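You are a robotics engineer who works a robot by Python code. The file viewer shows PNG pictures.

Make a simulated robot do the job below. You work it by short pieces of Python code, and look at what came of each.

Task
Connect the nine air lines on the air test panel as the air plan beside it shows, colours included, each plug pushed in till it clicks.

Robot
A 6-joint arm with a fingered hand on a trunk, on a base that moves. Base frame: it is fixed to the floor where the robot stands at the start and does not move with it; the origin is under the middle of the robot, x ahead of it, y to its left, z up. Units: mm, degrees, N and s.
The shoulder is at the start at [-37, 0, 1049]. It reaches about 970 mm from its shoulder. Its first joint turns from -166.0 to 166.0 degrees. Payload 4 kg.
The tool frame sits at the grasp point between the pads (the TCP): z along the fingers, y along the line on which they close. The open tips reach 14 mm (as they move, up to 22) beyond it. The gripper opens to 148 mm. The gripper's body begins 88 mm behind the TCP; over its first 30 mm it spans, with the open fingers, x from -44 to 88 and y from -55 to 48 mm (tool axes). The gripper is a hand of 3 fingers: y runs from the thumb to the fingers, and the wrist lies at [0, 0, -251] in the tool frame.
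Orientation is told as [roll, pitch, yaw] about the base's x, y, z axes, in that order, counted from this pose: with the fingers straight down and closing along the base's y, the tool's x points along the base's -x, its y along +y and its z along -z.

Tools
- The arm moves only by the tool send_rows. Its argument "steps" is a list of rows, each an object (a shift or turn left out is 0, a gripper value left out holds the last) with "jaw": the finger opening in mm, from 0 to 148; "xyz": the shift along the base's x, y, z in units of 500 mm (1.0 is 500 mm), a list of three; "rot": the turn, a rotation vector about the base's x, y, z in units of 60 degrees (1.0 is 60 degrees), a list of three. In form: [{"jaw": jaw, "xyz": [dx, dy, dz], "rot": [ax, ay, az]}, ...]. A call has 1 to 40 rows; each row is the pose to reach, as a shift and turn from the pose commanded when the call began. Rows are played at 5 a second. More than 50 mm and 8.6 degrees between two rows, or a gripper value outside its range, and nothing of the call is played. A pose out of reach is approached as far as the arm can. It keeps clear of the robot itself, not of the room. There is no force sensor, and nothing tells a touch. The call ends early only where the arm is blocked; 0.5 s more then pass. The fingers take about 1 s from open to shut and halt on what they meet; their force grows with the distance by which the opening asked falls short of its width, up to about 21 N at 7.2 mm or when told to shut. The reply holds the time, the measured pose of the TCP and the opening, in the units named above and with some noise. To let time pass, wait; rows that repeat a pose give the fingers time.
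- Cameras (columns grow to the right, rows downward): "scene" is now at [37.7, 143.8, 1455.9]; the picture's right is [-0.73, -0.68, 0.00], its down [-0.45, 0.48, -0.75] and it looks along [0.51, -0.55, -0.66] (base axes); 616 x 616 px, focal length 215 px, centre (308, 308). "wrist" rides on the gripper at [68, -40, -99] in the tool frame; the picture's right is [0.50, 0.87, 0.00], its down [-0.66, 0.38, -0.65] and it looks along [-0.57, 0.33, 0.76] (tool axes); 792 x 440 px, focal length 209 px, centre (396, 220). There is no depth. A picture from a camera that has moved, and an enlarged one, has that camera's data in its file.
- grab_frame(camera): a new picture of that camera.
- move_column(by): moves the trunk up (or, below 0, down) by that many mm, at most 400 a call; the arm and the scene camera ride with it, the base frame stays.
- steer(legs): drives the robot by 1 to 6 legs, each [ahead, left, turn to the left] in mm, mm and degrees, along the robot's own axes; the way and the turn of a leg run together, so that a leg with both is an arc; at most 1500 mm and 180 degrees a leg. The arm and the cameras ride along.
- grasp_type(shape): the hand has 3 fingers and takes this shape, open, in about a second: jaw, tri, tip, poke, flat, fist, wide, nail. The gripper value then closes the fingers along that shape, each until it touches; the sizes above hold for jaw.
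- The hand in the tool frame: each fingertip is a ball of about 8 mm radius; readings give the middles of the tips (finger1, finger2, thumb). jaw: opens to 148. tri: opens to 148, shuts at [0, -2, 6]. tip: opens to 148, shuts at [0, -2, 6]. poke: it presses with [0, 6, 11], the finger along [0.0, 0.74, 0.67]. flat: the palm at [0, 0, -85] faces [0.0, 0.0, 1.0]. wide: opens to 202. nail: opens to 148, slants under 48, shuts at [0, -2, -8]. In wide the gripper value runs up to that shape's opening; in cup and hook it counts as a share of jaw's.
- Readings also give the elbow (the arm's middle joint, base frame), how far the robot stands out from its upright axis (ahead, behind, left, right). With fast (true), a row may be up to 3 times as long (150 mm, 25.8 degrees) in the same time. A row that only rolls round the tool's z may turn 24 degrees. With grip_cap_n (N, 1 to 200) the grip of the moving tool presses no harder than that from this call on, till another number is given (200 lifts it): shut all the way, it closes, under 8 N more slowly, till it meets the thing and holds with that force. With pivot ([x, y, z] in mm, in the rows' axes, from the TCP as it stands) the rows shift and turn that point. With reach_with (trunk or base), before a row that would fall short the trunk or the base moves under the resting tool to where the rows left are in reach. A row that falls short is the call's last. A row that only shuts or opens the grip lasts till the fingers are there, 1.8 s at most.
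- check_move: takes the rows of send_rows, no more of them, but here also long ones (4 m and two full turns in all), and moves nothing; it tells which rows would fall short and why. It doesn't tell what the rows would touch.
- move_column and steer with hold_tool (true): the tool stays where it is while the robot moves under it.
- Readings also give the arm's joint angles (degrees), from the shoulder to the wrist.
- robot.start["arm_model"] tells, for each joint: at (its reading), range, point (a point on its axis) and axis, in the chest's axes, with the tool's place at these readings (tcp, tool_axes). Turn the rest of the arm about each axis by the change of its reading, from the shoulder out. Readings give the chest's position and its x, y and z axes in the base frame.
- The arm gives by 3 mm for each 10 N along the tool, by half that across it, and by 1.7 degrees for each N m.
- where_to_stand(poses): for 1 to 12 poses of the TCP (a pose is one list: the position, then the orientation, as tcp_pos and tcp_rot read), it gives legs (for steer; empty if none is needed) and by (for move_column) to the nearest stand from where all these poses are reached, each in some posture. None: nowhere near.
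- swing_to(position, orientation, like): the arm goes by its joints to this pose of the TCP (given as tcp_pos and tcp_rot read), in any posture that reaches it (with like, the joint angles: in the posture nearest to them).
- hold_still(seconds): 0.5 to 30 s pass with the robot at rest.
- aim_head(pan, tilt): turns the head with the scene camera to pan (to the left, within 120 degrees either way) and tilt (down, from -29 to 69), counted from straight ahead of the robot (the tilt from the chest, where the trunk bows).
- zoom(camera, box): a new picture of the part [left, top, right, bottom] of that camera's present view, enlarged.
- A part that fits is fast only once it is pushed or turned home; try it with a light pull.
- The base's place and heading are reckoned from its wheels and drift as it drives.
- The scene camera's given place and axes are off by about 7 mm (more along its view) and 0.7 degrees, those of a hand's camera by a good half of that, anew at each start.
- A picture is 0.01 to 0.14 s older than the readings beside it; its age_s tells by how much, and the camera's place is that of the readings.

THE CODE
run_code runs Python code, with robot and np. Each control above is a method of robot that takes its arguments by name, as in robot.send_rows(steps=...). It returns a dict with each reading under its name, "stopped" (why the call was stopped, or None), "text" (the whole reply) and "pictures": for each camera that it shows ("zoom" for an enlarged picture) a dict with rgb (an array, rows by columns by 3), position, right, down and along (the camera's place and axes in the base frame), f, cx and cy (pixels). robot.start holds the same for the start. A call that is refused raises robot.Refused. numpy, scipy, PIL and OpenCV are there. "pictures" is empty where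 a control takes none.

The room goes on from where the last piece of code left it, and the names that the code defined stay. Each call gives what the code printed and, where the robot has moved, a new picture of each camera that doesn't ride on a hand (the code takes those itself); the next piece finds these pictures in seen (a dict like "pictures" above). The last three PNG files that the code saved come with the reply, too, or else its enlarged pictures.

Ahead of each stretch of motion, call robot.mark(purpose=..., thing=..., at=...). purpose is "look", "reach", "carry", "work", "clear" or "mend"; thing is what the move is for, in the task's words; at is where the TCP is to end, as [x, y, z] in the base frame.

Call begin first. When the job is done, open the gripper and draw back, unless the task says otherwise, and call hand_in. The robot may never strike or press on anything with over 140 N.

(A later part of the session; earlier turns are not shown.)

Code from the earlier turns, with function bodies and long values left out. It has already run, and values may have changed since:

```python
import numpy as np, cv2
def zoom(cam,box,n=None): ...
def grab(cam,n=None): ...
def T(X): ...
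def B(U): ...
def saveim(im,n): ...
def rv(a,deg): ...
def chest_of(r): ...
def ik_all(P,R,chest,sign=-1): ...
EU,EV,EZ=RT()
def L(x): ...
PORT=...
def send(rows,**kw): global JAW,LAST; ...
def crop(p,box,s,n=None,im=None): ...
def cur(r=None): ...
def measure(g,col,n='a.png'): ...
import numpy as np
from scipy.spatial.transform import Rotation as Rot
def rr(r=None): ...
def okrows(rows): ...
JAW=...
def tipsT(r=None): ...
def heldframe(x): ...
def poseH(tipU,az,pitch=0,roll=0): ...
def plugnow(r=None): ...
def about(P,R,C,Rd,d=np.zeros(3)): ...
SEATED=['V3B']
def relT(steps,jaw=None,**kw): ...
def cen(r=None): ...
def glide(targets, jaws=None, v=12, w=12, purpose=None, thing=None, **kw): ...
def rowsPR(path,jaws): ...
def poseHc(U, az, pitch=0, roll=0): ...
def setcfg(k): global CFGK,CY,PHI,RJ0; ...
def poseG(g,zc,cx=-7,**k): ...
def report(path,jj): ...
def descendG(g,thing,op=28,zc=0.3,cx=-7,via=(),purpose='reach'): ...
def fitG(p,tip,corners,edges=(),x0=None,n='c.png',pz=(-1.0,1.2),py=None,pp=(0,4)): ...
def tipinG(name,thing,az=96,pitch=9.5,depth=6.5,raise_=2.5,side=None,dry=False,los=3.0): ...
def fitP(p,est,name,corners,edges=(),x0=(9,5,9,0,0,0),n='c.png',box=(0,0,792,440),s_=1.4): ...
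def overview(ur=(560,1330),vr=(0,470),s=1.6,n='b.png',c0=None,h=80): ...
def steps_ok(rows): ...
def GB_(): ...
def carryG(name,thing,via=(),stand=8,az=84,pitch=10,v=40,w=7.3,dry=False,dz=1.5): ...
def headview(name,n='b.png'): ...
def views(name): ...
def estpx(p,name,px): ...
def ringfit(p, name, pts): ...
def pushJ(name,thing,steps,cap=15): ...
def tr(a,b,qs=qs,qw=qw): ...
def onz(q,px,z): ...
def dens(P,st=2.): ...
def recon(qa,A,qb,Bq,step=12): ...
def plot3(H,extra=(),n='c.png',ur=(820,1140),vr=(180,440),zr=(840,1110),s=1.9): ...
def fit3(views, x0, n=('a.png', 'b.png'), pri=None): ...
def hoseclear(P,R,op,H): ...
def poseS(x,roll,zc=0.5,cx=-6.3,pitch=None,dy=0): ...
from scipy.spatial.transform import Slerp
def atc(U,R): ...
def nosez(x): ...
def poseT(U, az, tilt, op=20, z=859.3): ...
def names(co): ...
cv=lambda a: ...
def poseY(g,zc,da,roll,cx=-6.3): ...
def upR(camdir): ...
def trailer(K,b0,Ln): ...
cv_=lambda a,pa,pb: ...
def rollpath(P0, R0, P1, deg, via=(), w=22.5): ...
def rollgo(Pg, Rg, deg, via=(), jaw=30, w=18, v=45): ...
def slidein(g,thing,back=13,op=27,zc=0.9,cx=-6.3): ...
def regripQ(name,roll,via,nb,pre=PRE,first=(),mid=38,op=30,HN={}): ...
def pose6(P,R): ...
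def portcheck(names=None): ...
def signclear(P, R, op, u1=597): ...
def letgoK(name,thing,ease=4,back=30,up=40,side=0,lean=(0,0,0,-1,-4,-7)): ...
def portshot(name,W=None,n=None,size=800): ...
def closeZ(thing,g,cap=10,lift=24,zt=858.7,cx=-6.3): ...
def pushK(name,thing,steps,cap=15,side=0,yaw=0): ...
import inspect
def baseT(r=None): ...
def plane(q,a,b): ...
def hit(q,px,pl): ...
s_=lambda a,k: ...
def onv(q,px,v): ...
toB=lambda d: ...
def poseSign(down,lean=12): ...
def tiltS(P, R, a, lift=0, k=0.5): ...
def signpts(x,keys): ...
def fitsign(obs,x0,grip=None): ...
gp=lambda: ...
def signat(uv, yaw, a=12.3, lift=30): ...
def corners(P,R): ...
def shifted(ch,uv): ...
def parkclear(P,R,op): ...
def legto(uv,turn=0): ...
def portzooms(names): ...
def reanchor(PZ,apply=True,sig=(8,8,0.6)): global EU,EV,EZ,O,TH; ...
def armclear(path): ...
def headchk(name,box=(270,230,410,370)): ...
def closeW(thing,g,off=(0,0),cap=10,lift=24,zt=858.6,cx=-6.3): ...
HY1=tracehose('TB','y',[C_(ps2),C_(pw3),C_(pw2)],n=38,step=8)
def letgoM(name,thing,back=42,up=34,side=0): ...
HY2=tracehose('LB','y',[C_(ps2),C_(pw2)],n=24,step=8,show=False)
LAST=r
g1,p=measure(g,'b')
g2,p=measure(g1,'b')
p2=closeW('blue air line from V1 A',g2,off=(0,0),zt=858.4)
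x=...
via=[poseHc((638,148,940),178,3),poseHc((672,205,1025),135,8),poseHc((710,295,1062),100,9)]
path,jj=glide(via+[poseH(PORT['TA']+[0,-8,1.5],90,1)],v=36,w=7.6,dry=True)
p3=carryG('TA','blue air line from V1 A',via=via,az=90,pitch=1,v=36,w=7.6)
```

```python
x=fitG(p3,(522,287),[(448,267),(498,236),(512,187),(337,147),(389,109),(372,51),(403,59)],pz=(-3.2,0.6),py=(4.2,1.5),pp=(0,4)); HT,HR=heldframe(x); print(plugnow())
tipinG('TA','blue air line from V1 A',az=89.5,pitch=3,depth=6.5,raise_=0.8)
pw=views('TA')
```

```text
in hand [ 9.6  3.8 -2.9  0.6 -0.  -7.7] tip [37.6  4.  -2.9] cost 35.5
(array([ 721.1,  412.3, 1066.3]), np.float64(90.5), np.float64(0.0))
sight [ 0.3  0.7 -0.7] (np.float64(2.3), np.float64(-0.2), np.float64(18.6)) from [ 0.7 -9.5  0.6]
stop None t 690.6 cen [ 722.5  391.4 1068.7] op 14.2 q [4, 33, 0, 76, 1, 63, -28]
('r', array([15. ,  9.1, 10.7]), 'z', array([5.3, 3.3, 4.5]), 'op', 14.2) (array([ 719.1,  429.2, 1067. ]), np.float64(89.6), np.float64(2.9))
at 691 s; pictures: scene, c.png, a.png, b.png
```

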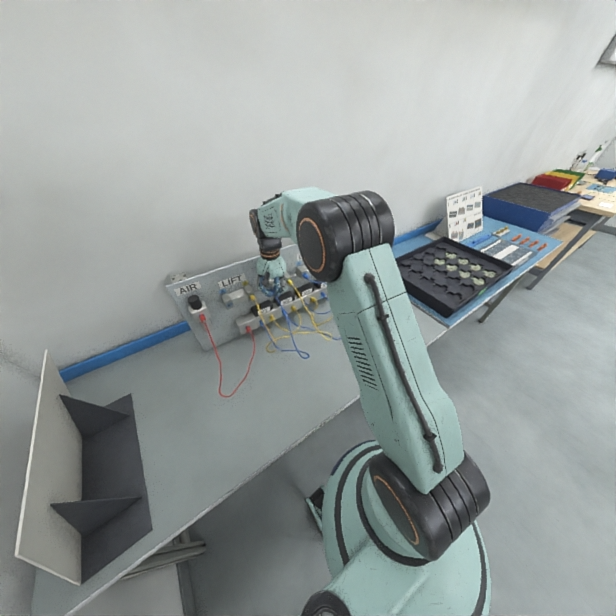

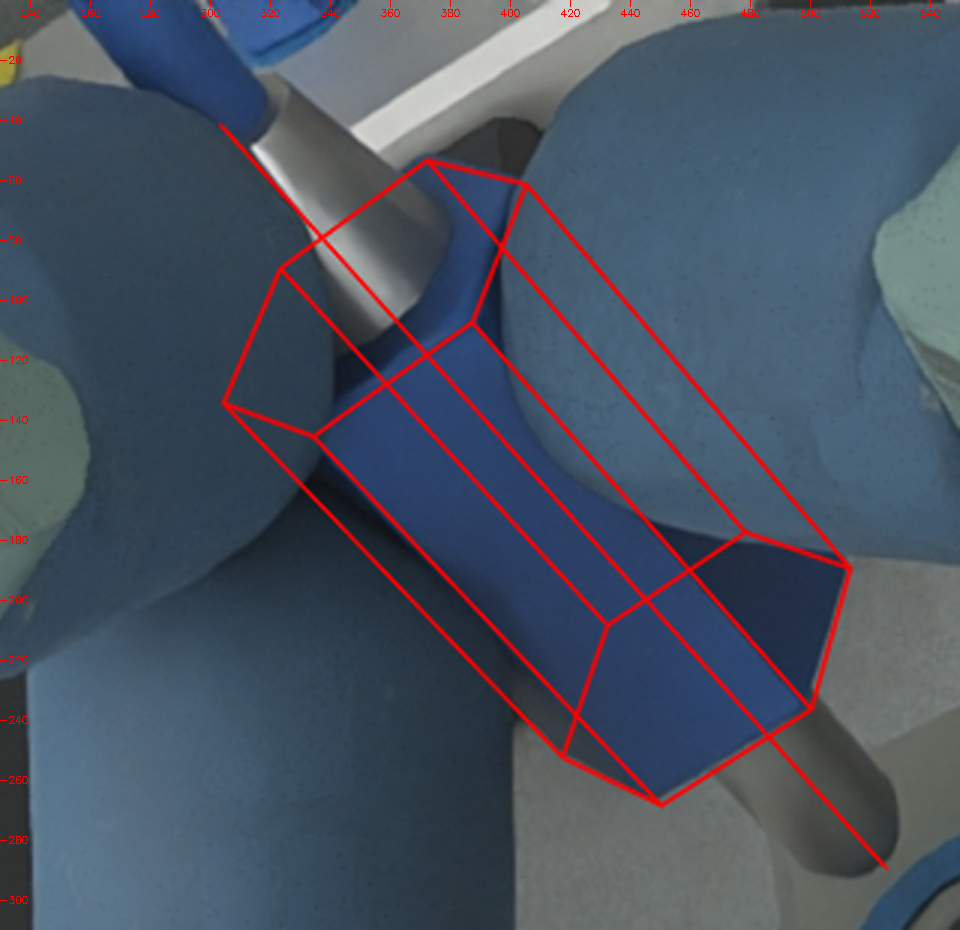

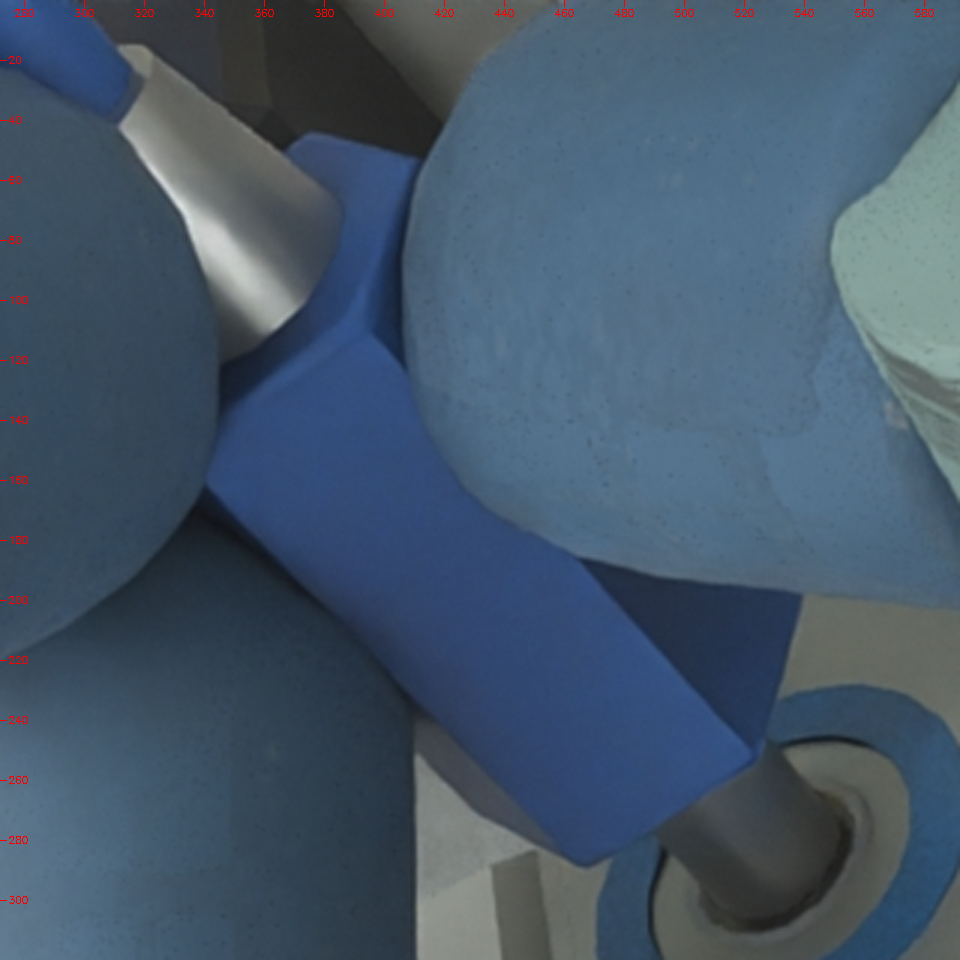

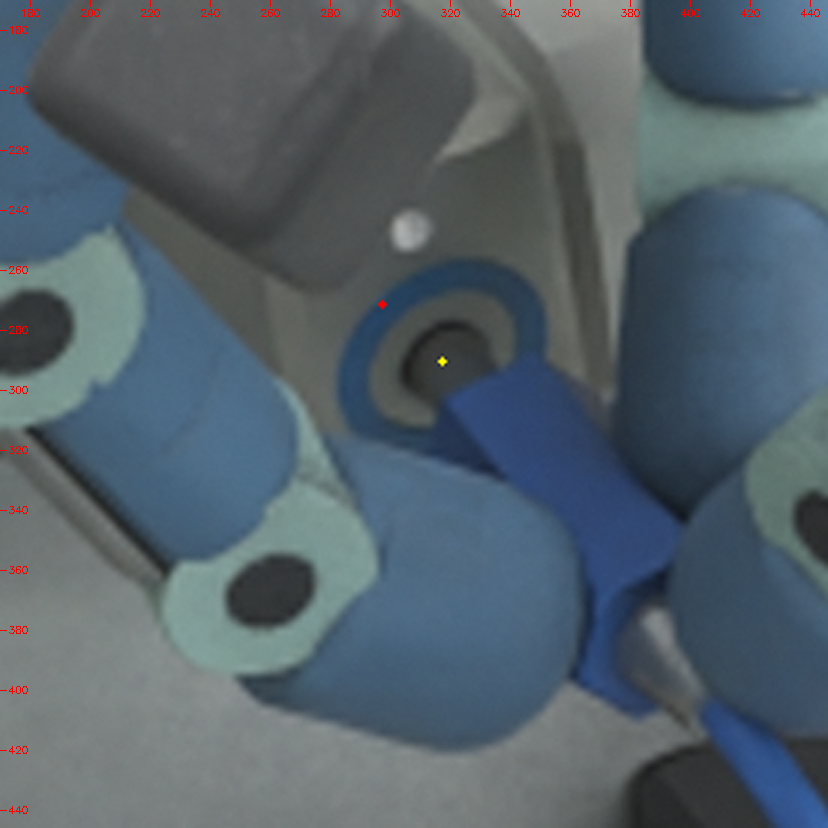

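```python
est=estpx(pw,'TA',(532,287))
xp=fitP(pw,est,'TA',[(467,289),(524,252),(340,161),(395,112),(376,44),(412,53)],box=(280,0,640,360),s_=2.5,x0=(8,0,2,0,0,0))
assert xp[0]<12.5
pushK('TA','blue plug in TURN A',[(3.5,2.5,0.3),(6.5,6,0.7),(8.5,10.5,1.1),(9.5,15,1.2),(9.5,18,1.2)],cap=15,side=0)
pw=zoom('wrist',[350,180,460,255]); crop(pw,(272,0,592,320),3,'a.png'); headview('TA')
```

```text
fix (table axes) [ 1.9 -1.4 -0.6] [-0.  0. -0.] cost 0.8
gap,yaw,pitch,roll,du,dz [11.5 -0.7 -1.1 -7.5 -0.1 -0.1] depth 4.0 cost 10.5 sd [0.4 0.5 0.9]
stop None t 692.0 cen [ 721.7  405.2 1070.3] op 13.4 q [4, 30, 0, 83, 2, 51, -29]
('r', array([13.7,  9.6, 13.1]), 'z', array([4.5, 2.9, 4.1]), 'op', 13.4) [-0.8 13.8  1.6]
at 692 s; pictures: scene, c.png, a.png, b.png
```

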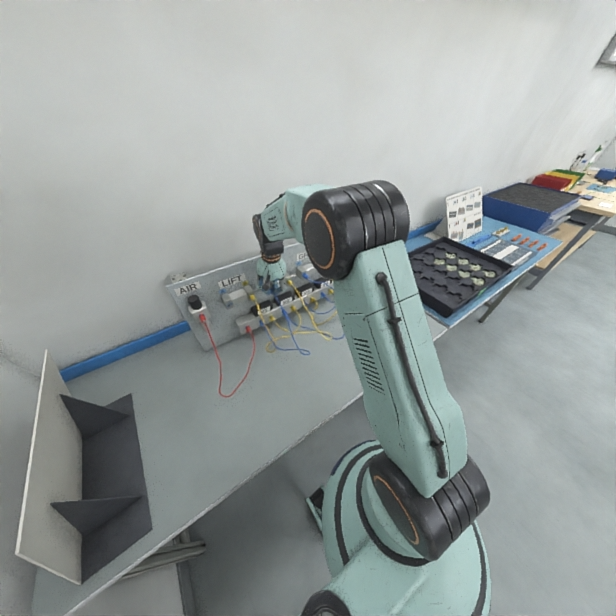

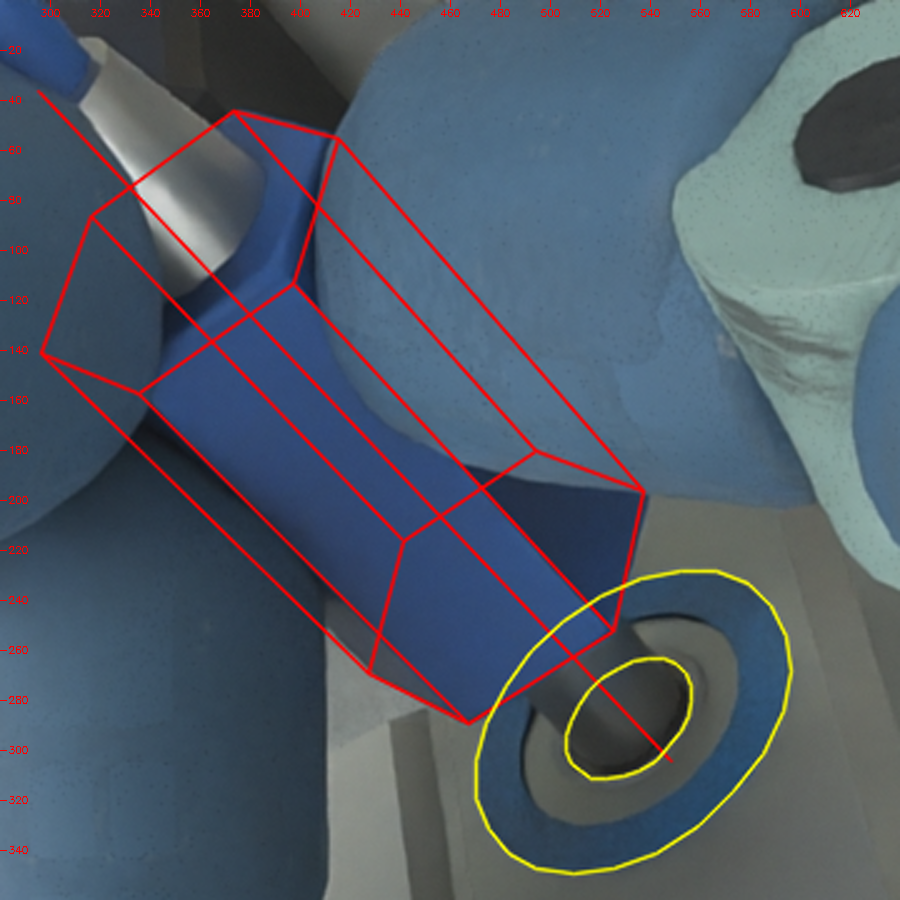

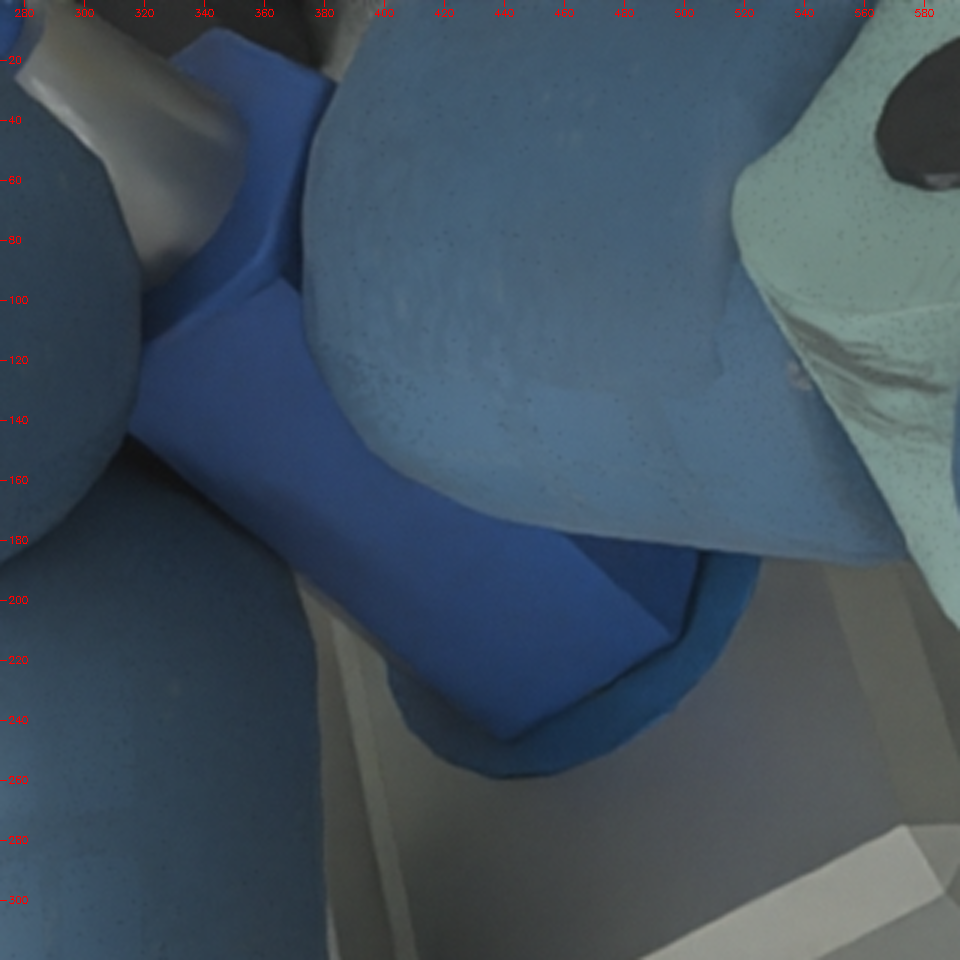

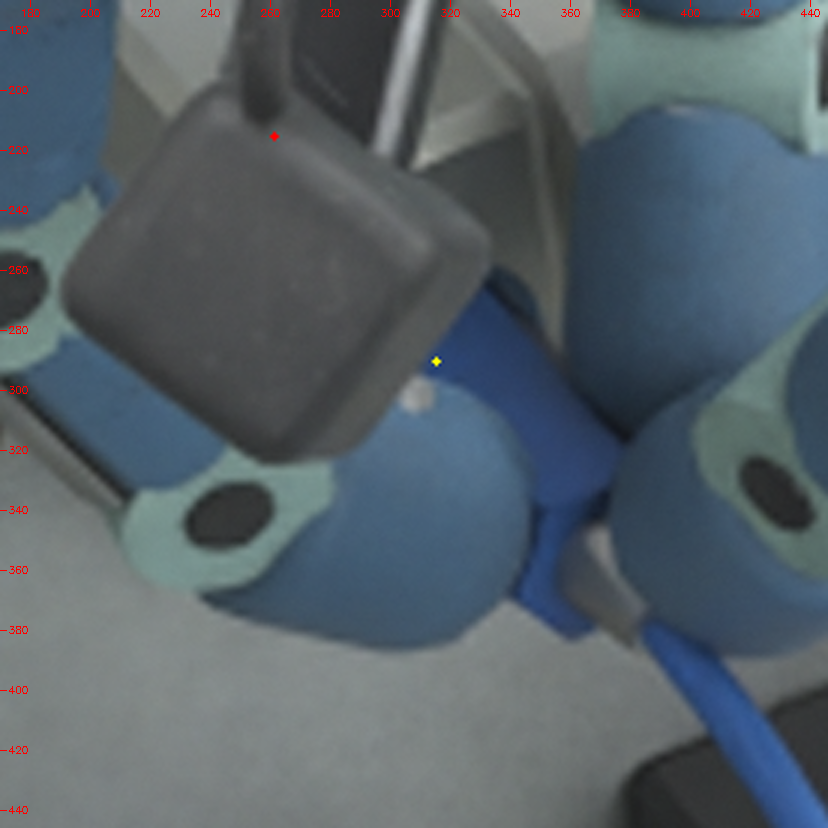

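```python
pushK('TA','blue plug in TURN A',[(0.3,2.2,-0.2),(0.5,4,-0.4)],cap=15)
pw=zoom('wrist',[350,180,460,255]); crop(pw,(360,140,560,300),4.5,'a.png')
```

```text
stop None t 692.9 cen [ 722.7  406.9 1073.4] op 12.8 q [4, 30, 0, 82, 2, 51, -29]
('r', array([13.7,  8.5, 15.9]), 'z', array([4.5, 2.8, 6. ]), 'op', 12.8) [1.  1.6 3.1]
at 693 s; pictures: scene, a.png
```

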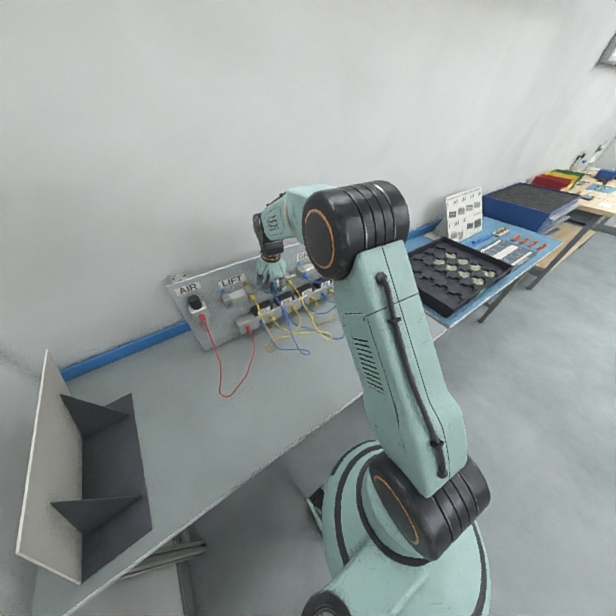

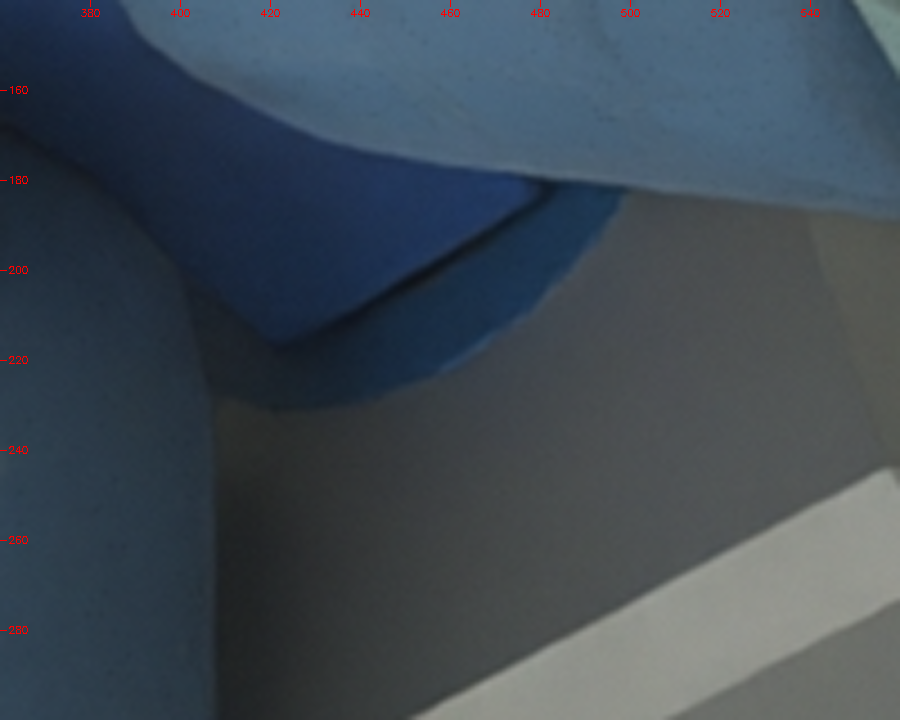

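```python
robot.mark(purpose='work',thing='blue plug in TURN A',at=L(cur()[0]-EV*14-EZ*6))
relT([(0,-3,0),(0,-7,0),(-0.5,-14,-1),(-1,-21,-2.2)],[JAW,20,24,24])
pw=zoom('wrist',[350,180,460,255]); crop(pw,(250,0,650,400),2.4,'a.png')
print((tipsT()+[1.9,-1.4,-0.6]-PORT['TA']).round(1))
```

```text
stop None t 694.1 cen [ 722.2  393.7 1065.7] op 24.2 q [4, 27, 0, 88, 2, 47, -29]
[[-14.1 -30.3   0.2]
 [ 14.2 -20.1   2.3]
 [ 12.  -48.5  -6.7]]
at 694 s; pictures: scene, a.png
```

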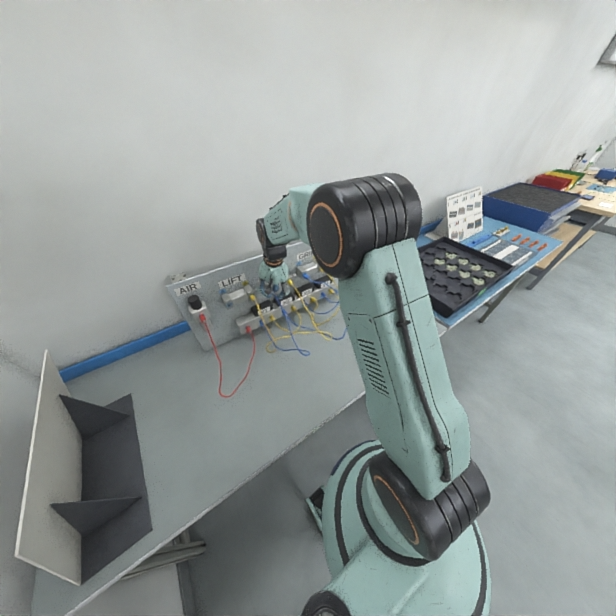

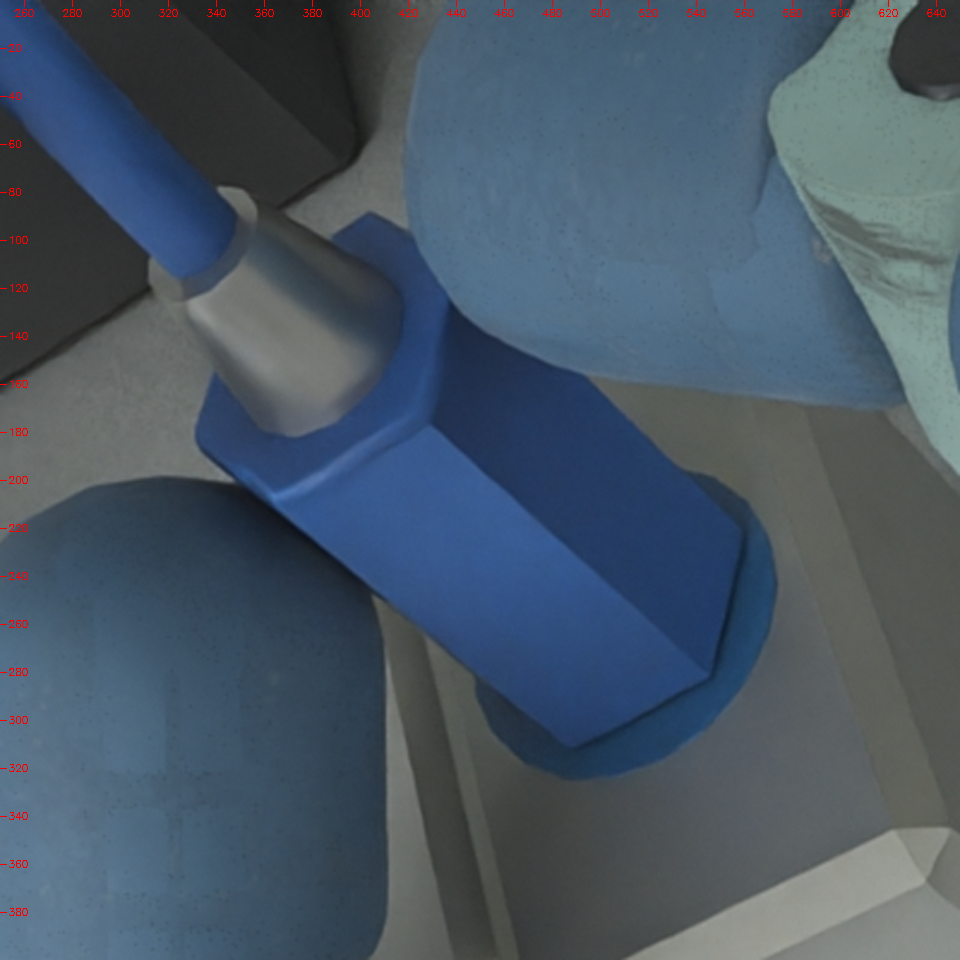

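```python
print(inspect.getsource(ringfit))
est=ringfit(pw,'TA',[(448,283),(452,300),(465,315),(493,325),(520,320),(545,303),(565,275),(574,243),(566,214),(545,199)])
xp=fitP(pw,LAST['est'],'TA',[(488,311),(546,282),(559,220),(429,176),(365,209),(331,183),(404,88)],box=(300,60,620,360),s_=3,x0=(1,0,0,0,0,0))
```

```text
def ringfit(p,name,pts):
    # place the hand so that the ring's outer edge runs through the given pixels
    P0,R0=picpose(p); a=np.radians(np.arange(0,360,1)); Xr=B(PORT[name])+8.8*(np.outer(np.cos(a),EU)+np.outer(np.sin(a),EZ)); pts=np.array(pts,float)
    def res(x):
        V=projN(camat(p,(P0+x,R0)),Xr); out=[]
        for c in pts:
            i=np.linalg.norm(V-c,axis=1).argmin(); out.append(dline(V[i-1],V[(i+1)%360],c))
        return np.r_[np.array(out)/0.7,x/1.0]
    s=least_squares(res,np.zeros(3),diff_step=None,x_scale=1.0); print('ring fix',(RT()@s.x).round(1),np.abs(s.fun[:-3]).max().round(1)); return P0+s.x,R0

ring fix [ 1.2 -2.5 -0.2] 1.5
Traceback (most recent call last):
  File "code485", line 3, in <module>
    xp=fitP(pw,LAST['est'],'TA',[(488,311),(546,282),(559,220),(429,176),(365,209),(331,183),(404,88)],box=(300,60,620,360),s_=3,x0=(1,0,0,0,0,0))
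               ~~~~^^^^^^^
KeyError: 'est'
at 694 s; pictures: none, as the robot has not moved
```

```python
LAST['est']=est
xp=fitP(pw,est,'TA',[(488,311),(546,282),(559,220),(429,176),(365,209),(331,183),(404,88)],box=(300,60,620,360),s_=3,x0=(1,0,0,0,0,0))
P,R=est; print((np.array([T(P+R@np.array(t)) for t in LAST['fingertips']])-PORT['TA']).round(1))
```

```text
gap,yaw,pitch,roll,du,dz [ 1.4 -0.3  1.8 -0.9 -0.1 -0. ] depth 14.1 cost 4.6 sd [0.4 0.4 0.6]
[[-15.1 -30.6   1.3]
 [ 13.2 -20.4   3.4]
 [ 10.9 -48.8  -5.7]]
at 694 s; pictures: c.png
```

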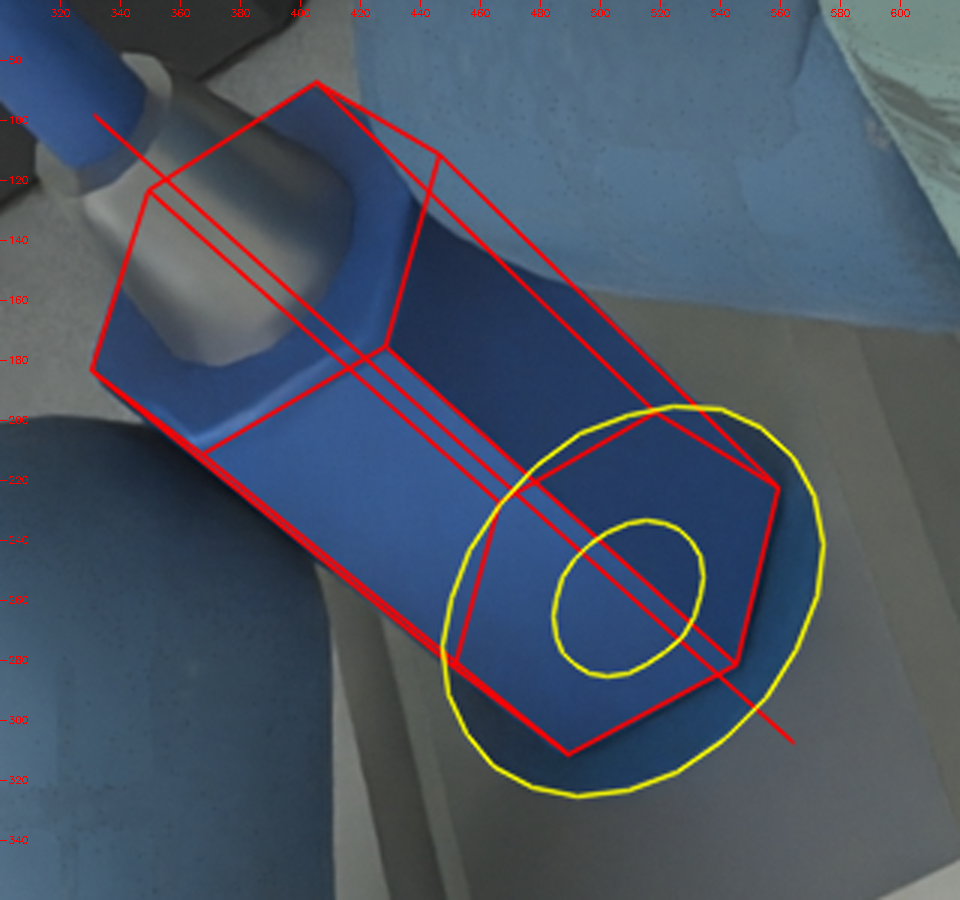

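```python
robot.mark(purpose='work',thing='blue plug in TURN A',at=L(cur()[0]-EV*7-EZ*1.5))
relT([(0,-6,-0.8),(0,-11,-1.5),(0,-11,-1.5),(0,-11,-1.5)],[24,22,3,3],grip_cap_n=12); c0=cen(); print((tipsT()+[1.2,-2.5,-0.2]-PORT['TA']).round(1))
relT([(0,a,0) for a in (3,7,11,15)],3); print('moved',(cen()-c0).round(1),rr()); print((tipsT()+[1.2,-2.5,-0.2]-PORT['TA']).round(1))
pw=zoom('wrist',[350,180,460,255]); crop(pw,(280,30,640,390),2.6,'a.png')
```

```text
stop None t 696.0 cen [ 721.2  381.3 1064. ] op 7.6 q [4, 26, 0, 90, 2, 46, -30]
[[ -8.3 -40.5  -1.2]
 [  8.1 -37.2   0. ]
 [  5.1 -51.   -4. ]]
stop None t 697.4 cen [ 721.5  391.8 1067.2] op 6.8 q [4, 28, 0, 87, 2, 48, -29]
moved [ 0.3 10.6  3.2] ('r', array([10.9,  7.3, 10.6]), 'z', array([5.7, 1.7, 6.3]), 'op', 6.8)
[[ -8.  -35.9  -0.1]
 [  9.7 -32.9   4.6]
 [  5.9 -41.9  -2.1]]
at 698 s; pictures: scene, a.png
```

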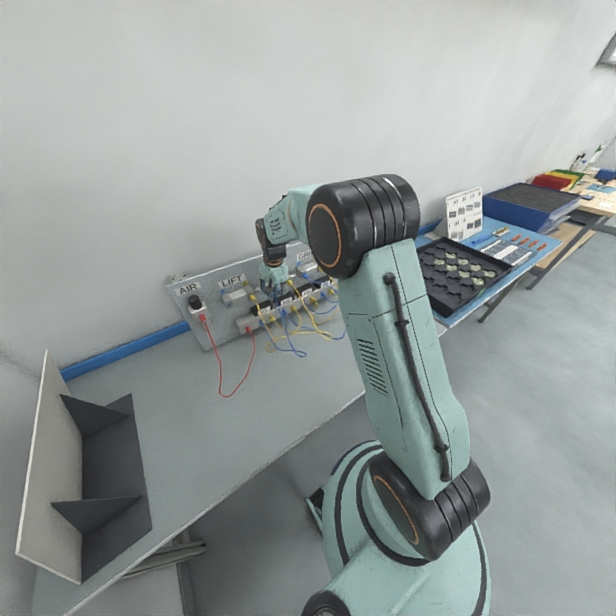

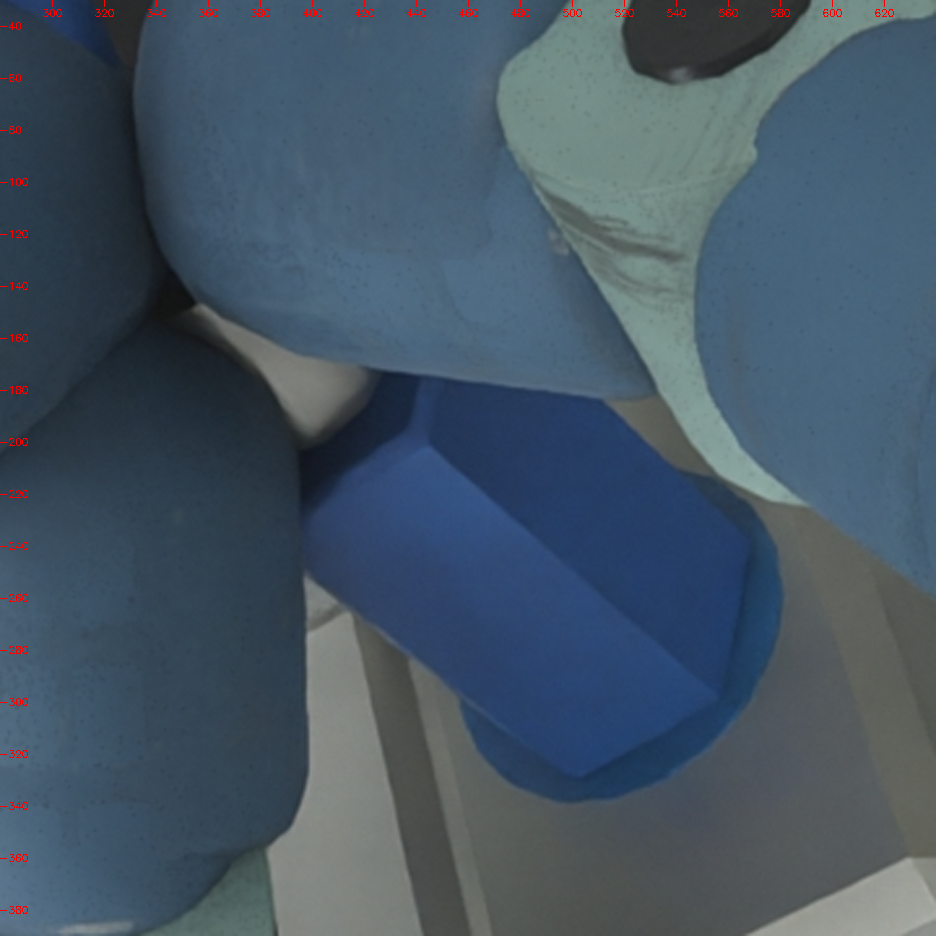

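```python
c0=cen(); relT([(0,3,-0.8),(0,6,-1.5)],3); print('moved',(cen()-c0).round(1),rr()); print((tipsT()+[1.2,-2.5,-0.2]-PORT['TA']).round(1))
pw2=zoom('wrist',[350,180,460,255]); a=crop(pw,(430,190,610,360),3.2,None); b=crop(pw2,(430,190,610,360),3.2,None); saveim(np.hstack([a,b]),'a.png')
```

```text
stop None t 698.5 cen [ 720.5  393.4 1066. ] op 5.2 q [4, 28, 0, 86, 2, 48, -29]
moved [-1.1  1.6 -1.2] ('r', array([11.6,  6.5, 10.8]), 'z', array([4.8, 1.2, 6.7]), 'op', 5.2)
[[ -8.7 -36.7  -0.9]
 [  7.7 -33.    3.5]
 [  5.8 -40.1  -3.6]]
at 699 s; pictures: scene, a.png
```

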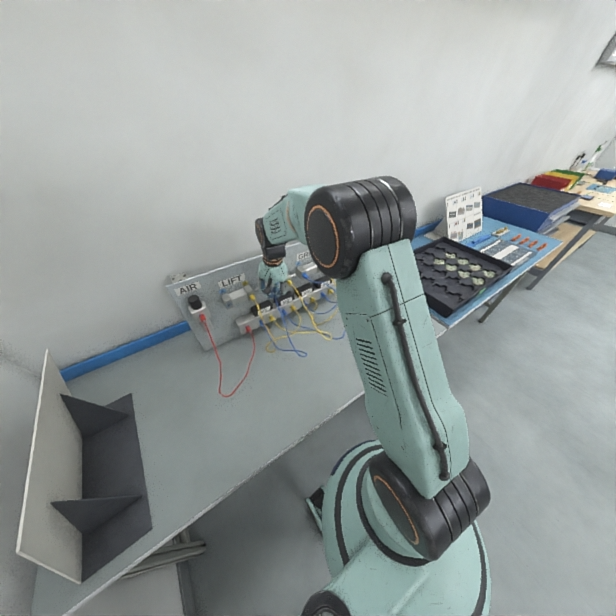

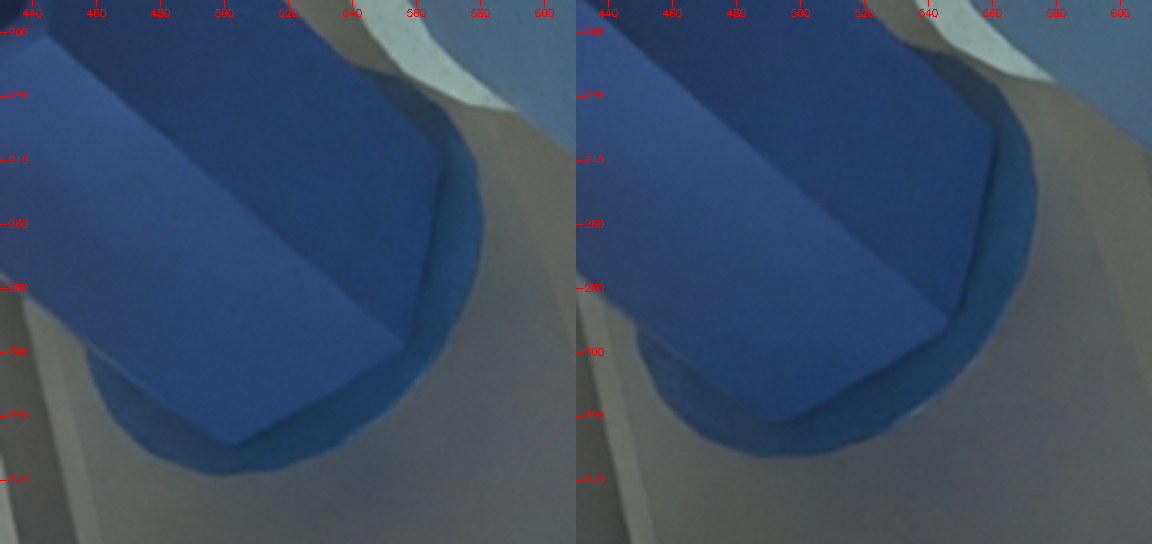

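```python
P,R=cur(); Cb=B(cen()); robot.mark(purpose='clear',thing='blue plug in TURN A',at=L(P-EV*34+EZ*46))
path=[about(P,R,Cb,rv(EU,a),-EV*b+EZ*c) for a,b,c in ((0,4,0.5),(0,8,1),(0,12,5),(-2,16,16),(-6,24,34),(-9,34,48))]; js=[JAW,17,24,29,32,32]
send(rowsPR(path,js)); SEATED.append('TA') if isinstance(SEATED,list) else SEATED.add('TA')
W1=grab('wrist'); portshot('TA',W1,'a.png',600)
saveim(cv2.resize(W1['rgb'],None,fx=1.6,fy=1.6,interpolation=cv2.INTER_CUBIC),'c.png')
po=overview((560,1260),(40,470),1.7,'b.png',h=70)
```

```text
stop None t 700.6 cen [ 719.6  371.  1110.6] op 31.8 q [4, 27, 0, 79, 1, 65, -28]
at 701 s; pictures: scene, a.png, c.png, b.png
```

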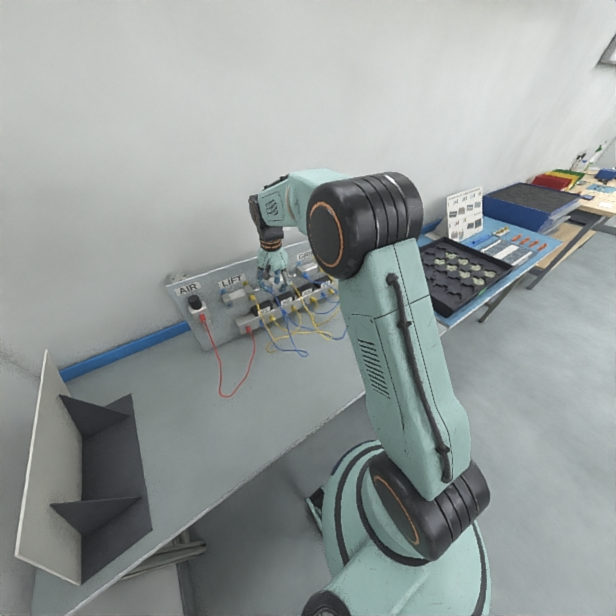

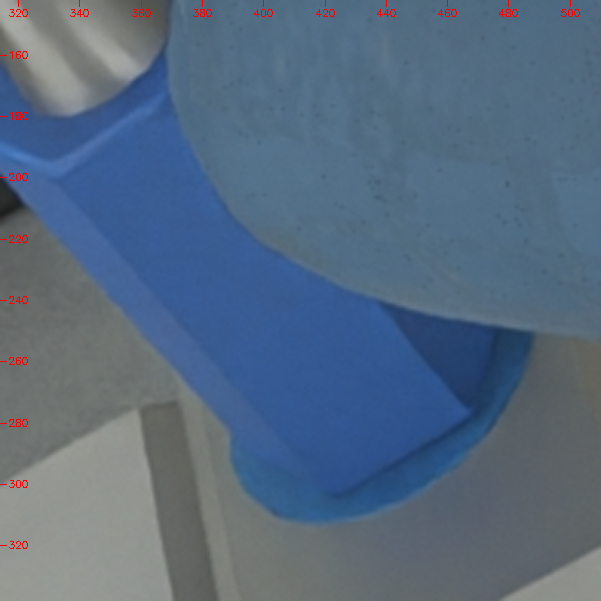

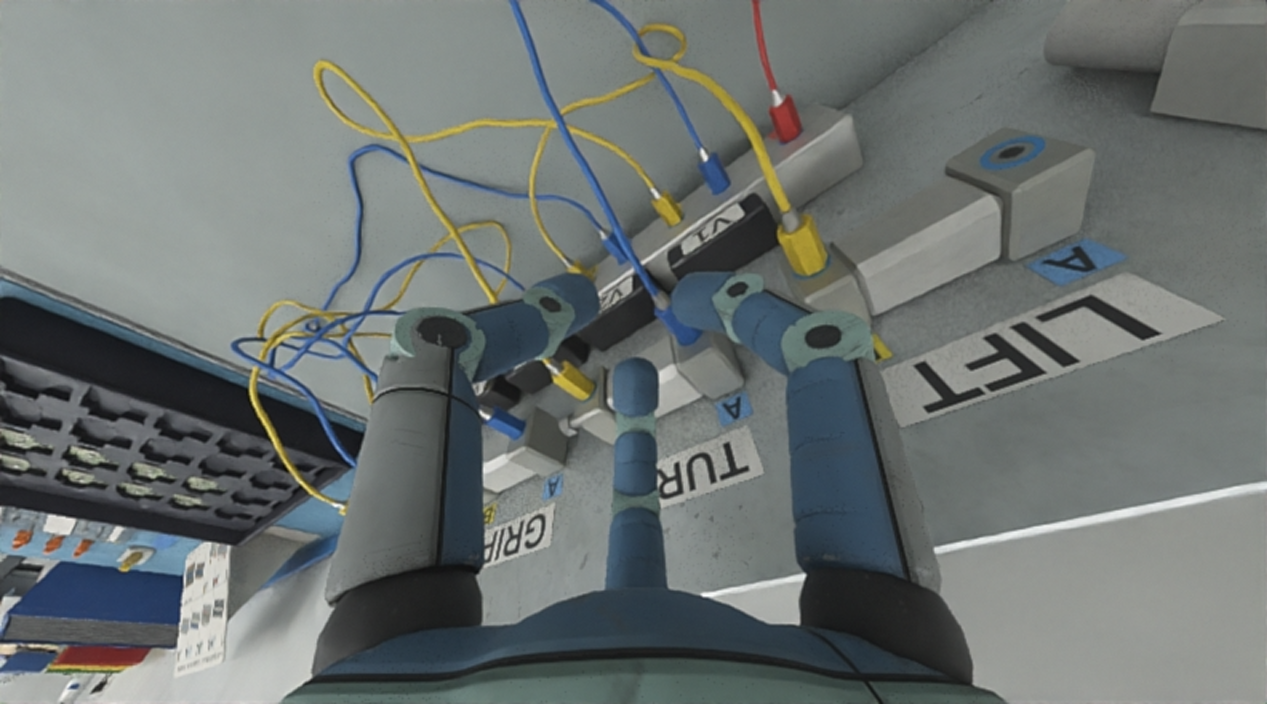

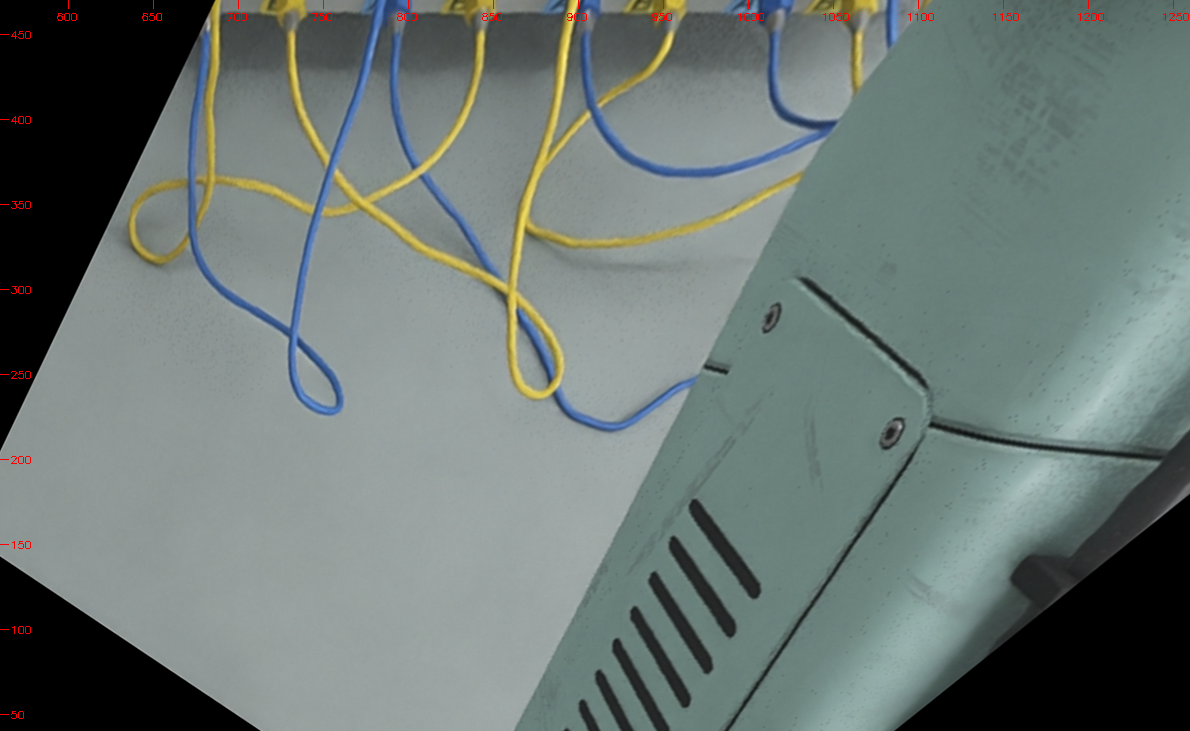

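```python
setcfg('B'); g=np.array([1165,270,12.]); Pg,Rg=poseG(g,46,-6.3); print(ik_all(Pg,Rg,chest_of(LAST),1))
R0=cur()[1]; print(np.degrees(Rot.from_matrix(R0.T@Rg).as_rotvec())); sl=Slerp([0,1],Rot.from_matrix([R0,Rg]))
T_=[(B([760,300,1122]),sl(0.15).as_matrix()),(B([900,200,1095]),sl(0.55).as_matrix()),(B([1050,160,1020]),sl(0.9).as_matrix()),(B([1120,170,960]),Rg)]
path,jj=glide(T_,[32,31,30,30],v=44,w=7.5,dry=True); report(path,jj); rows=rowsPR(path,jj); print(okrows(rows),steps_ok(rows))
print([min(min(v) for v in hoseclear(P,R,j,{'y1':HY1[:26]}).values()) for (P,R),j in zip(path,jj)])
pw=zoom('wrist',[130,160,270,260]); crop(pw,(0,0,792,440),1.5,'a.png')
```

```text
[ 43.7  63.   48.3   3.9  65.  -65.6]
[3.7 1.4 3.7]
14 rows {'panel': 51.0, 'cam': 164.7, 'seated': 46.0, 'table': 95.9} q [  5.  13.  82.   1.  52. -72.] [ 48.  42. 104.   5.  63. -29.] end [ 48.  42.  82.   5.  52. -72.]
True True
[64, 61, 69, 83, 101, 116, 137, 156, 177, 195, 212, 228, 242, 248]
at 701 s; pictures: scene, a.png
```

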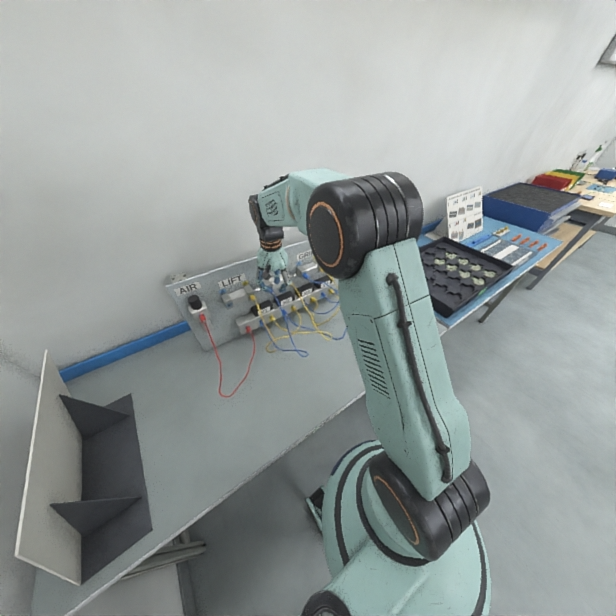

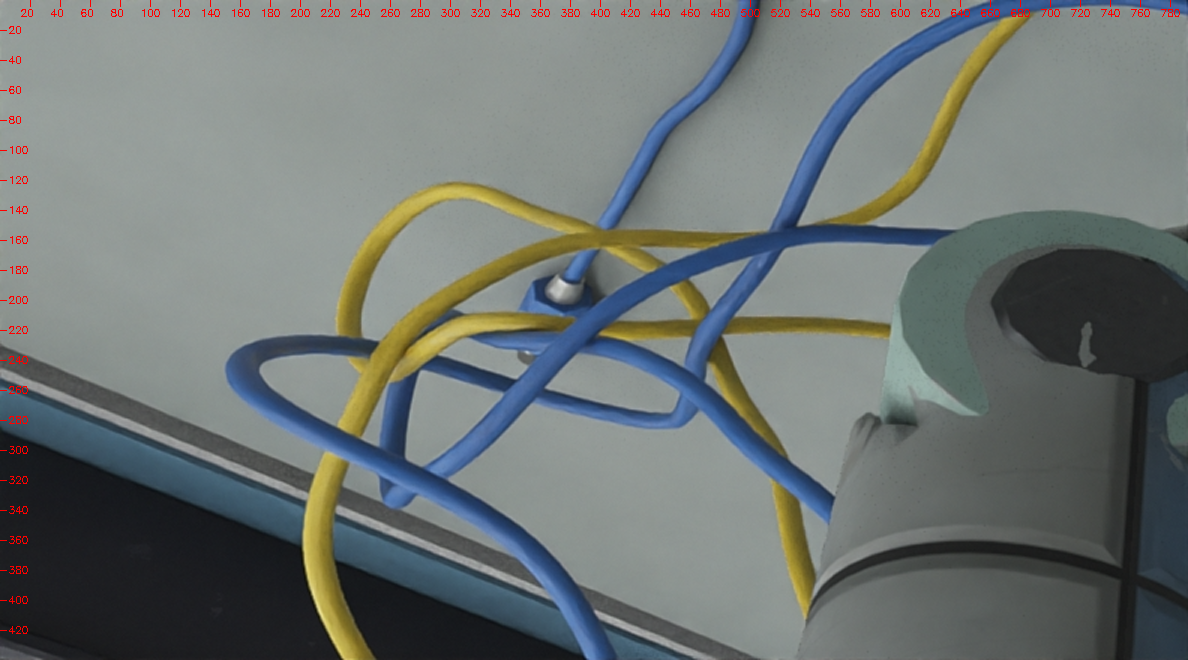

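```python
T_=[(B([760,300,1122]),sl(0.15).as_matrix()),(B([900,190,1105]),sl(0.55).as_matrix()),(B([1060,135,1045]),sl(0.9).as_matrix()),(B([1140,140,985]),Rg)]
path,jj=glide(T_,[32,31,30,30],v=44,w=7.5,dry=True); report(path,jj); rows=rowsPR(path,jj); assert okrows(rows) and steps_ok(rows)
pwA=pw; robot.mark(purpose='reach',thing='blue air line from V2 A',at=L(poseG(g,1,-6.3)[0])); send(rows)
W1=grab('wrist'); saveim(cv2.resize(W1['rgb'],None,fx=1.6,fy=1.6,interpolation=cv2.INTER_CUBIC),'c.png')
po=overview((800,1300),(100,470),2.2,'b.png',h=50)
```

```text
14 rows {'panel': 51.5, 'cam': 165.4, 'seated': 46.4, 'table': 120.9} q [  5.  12.  82.   1.  54. -75.] [ 52.  40. 105.   5.  63. -29.] end [ 52.  40.  82.   5.  55. -75.]
stop None t 703.8 cen [1139.4  138.1  981.3] op 30.4 q [52, 40, 0, 82, 5, 55, -76]
at 704 s; pictures: scene, c.png, b.png
```

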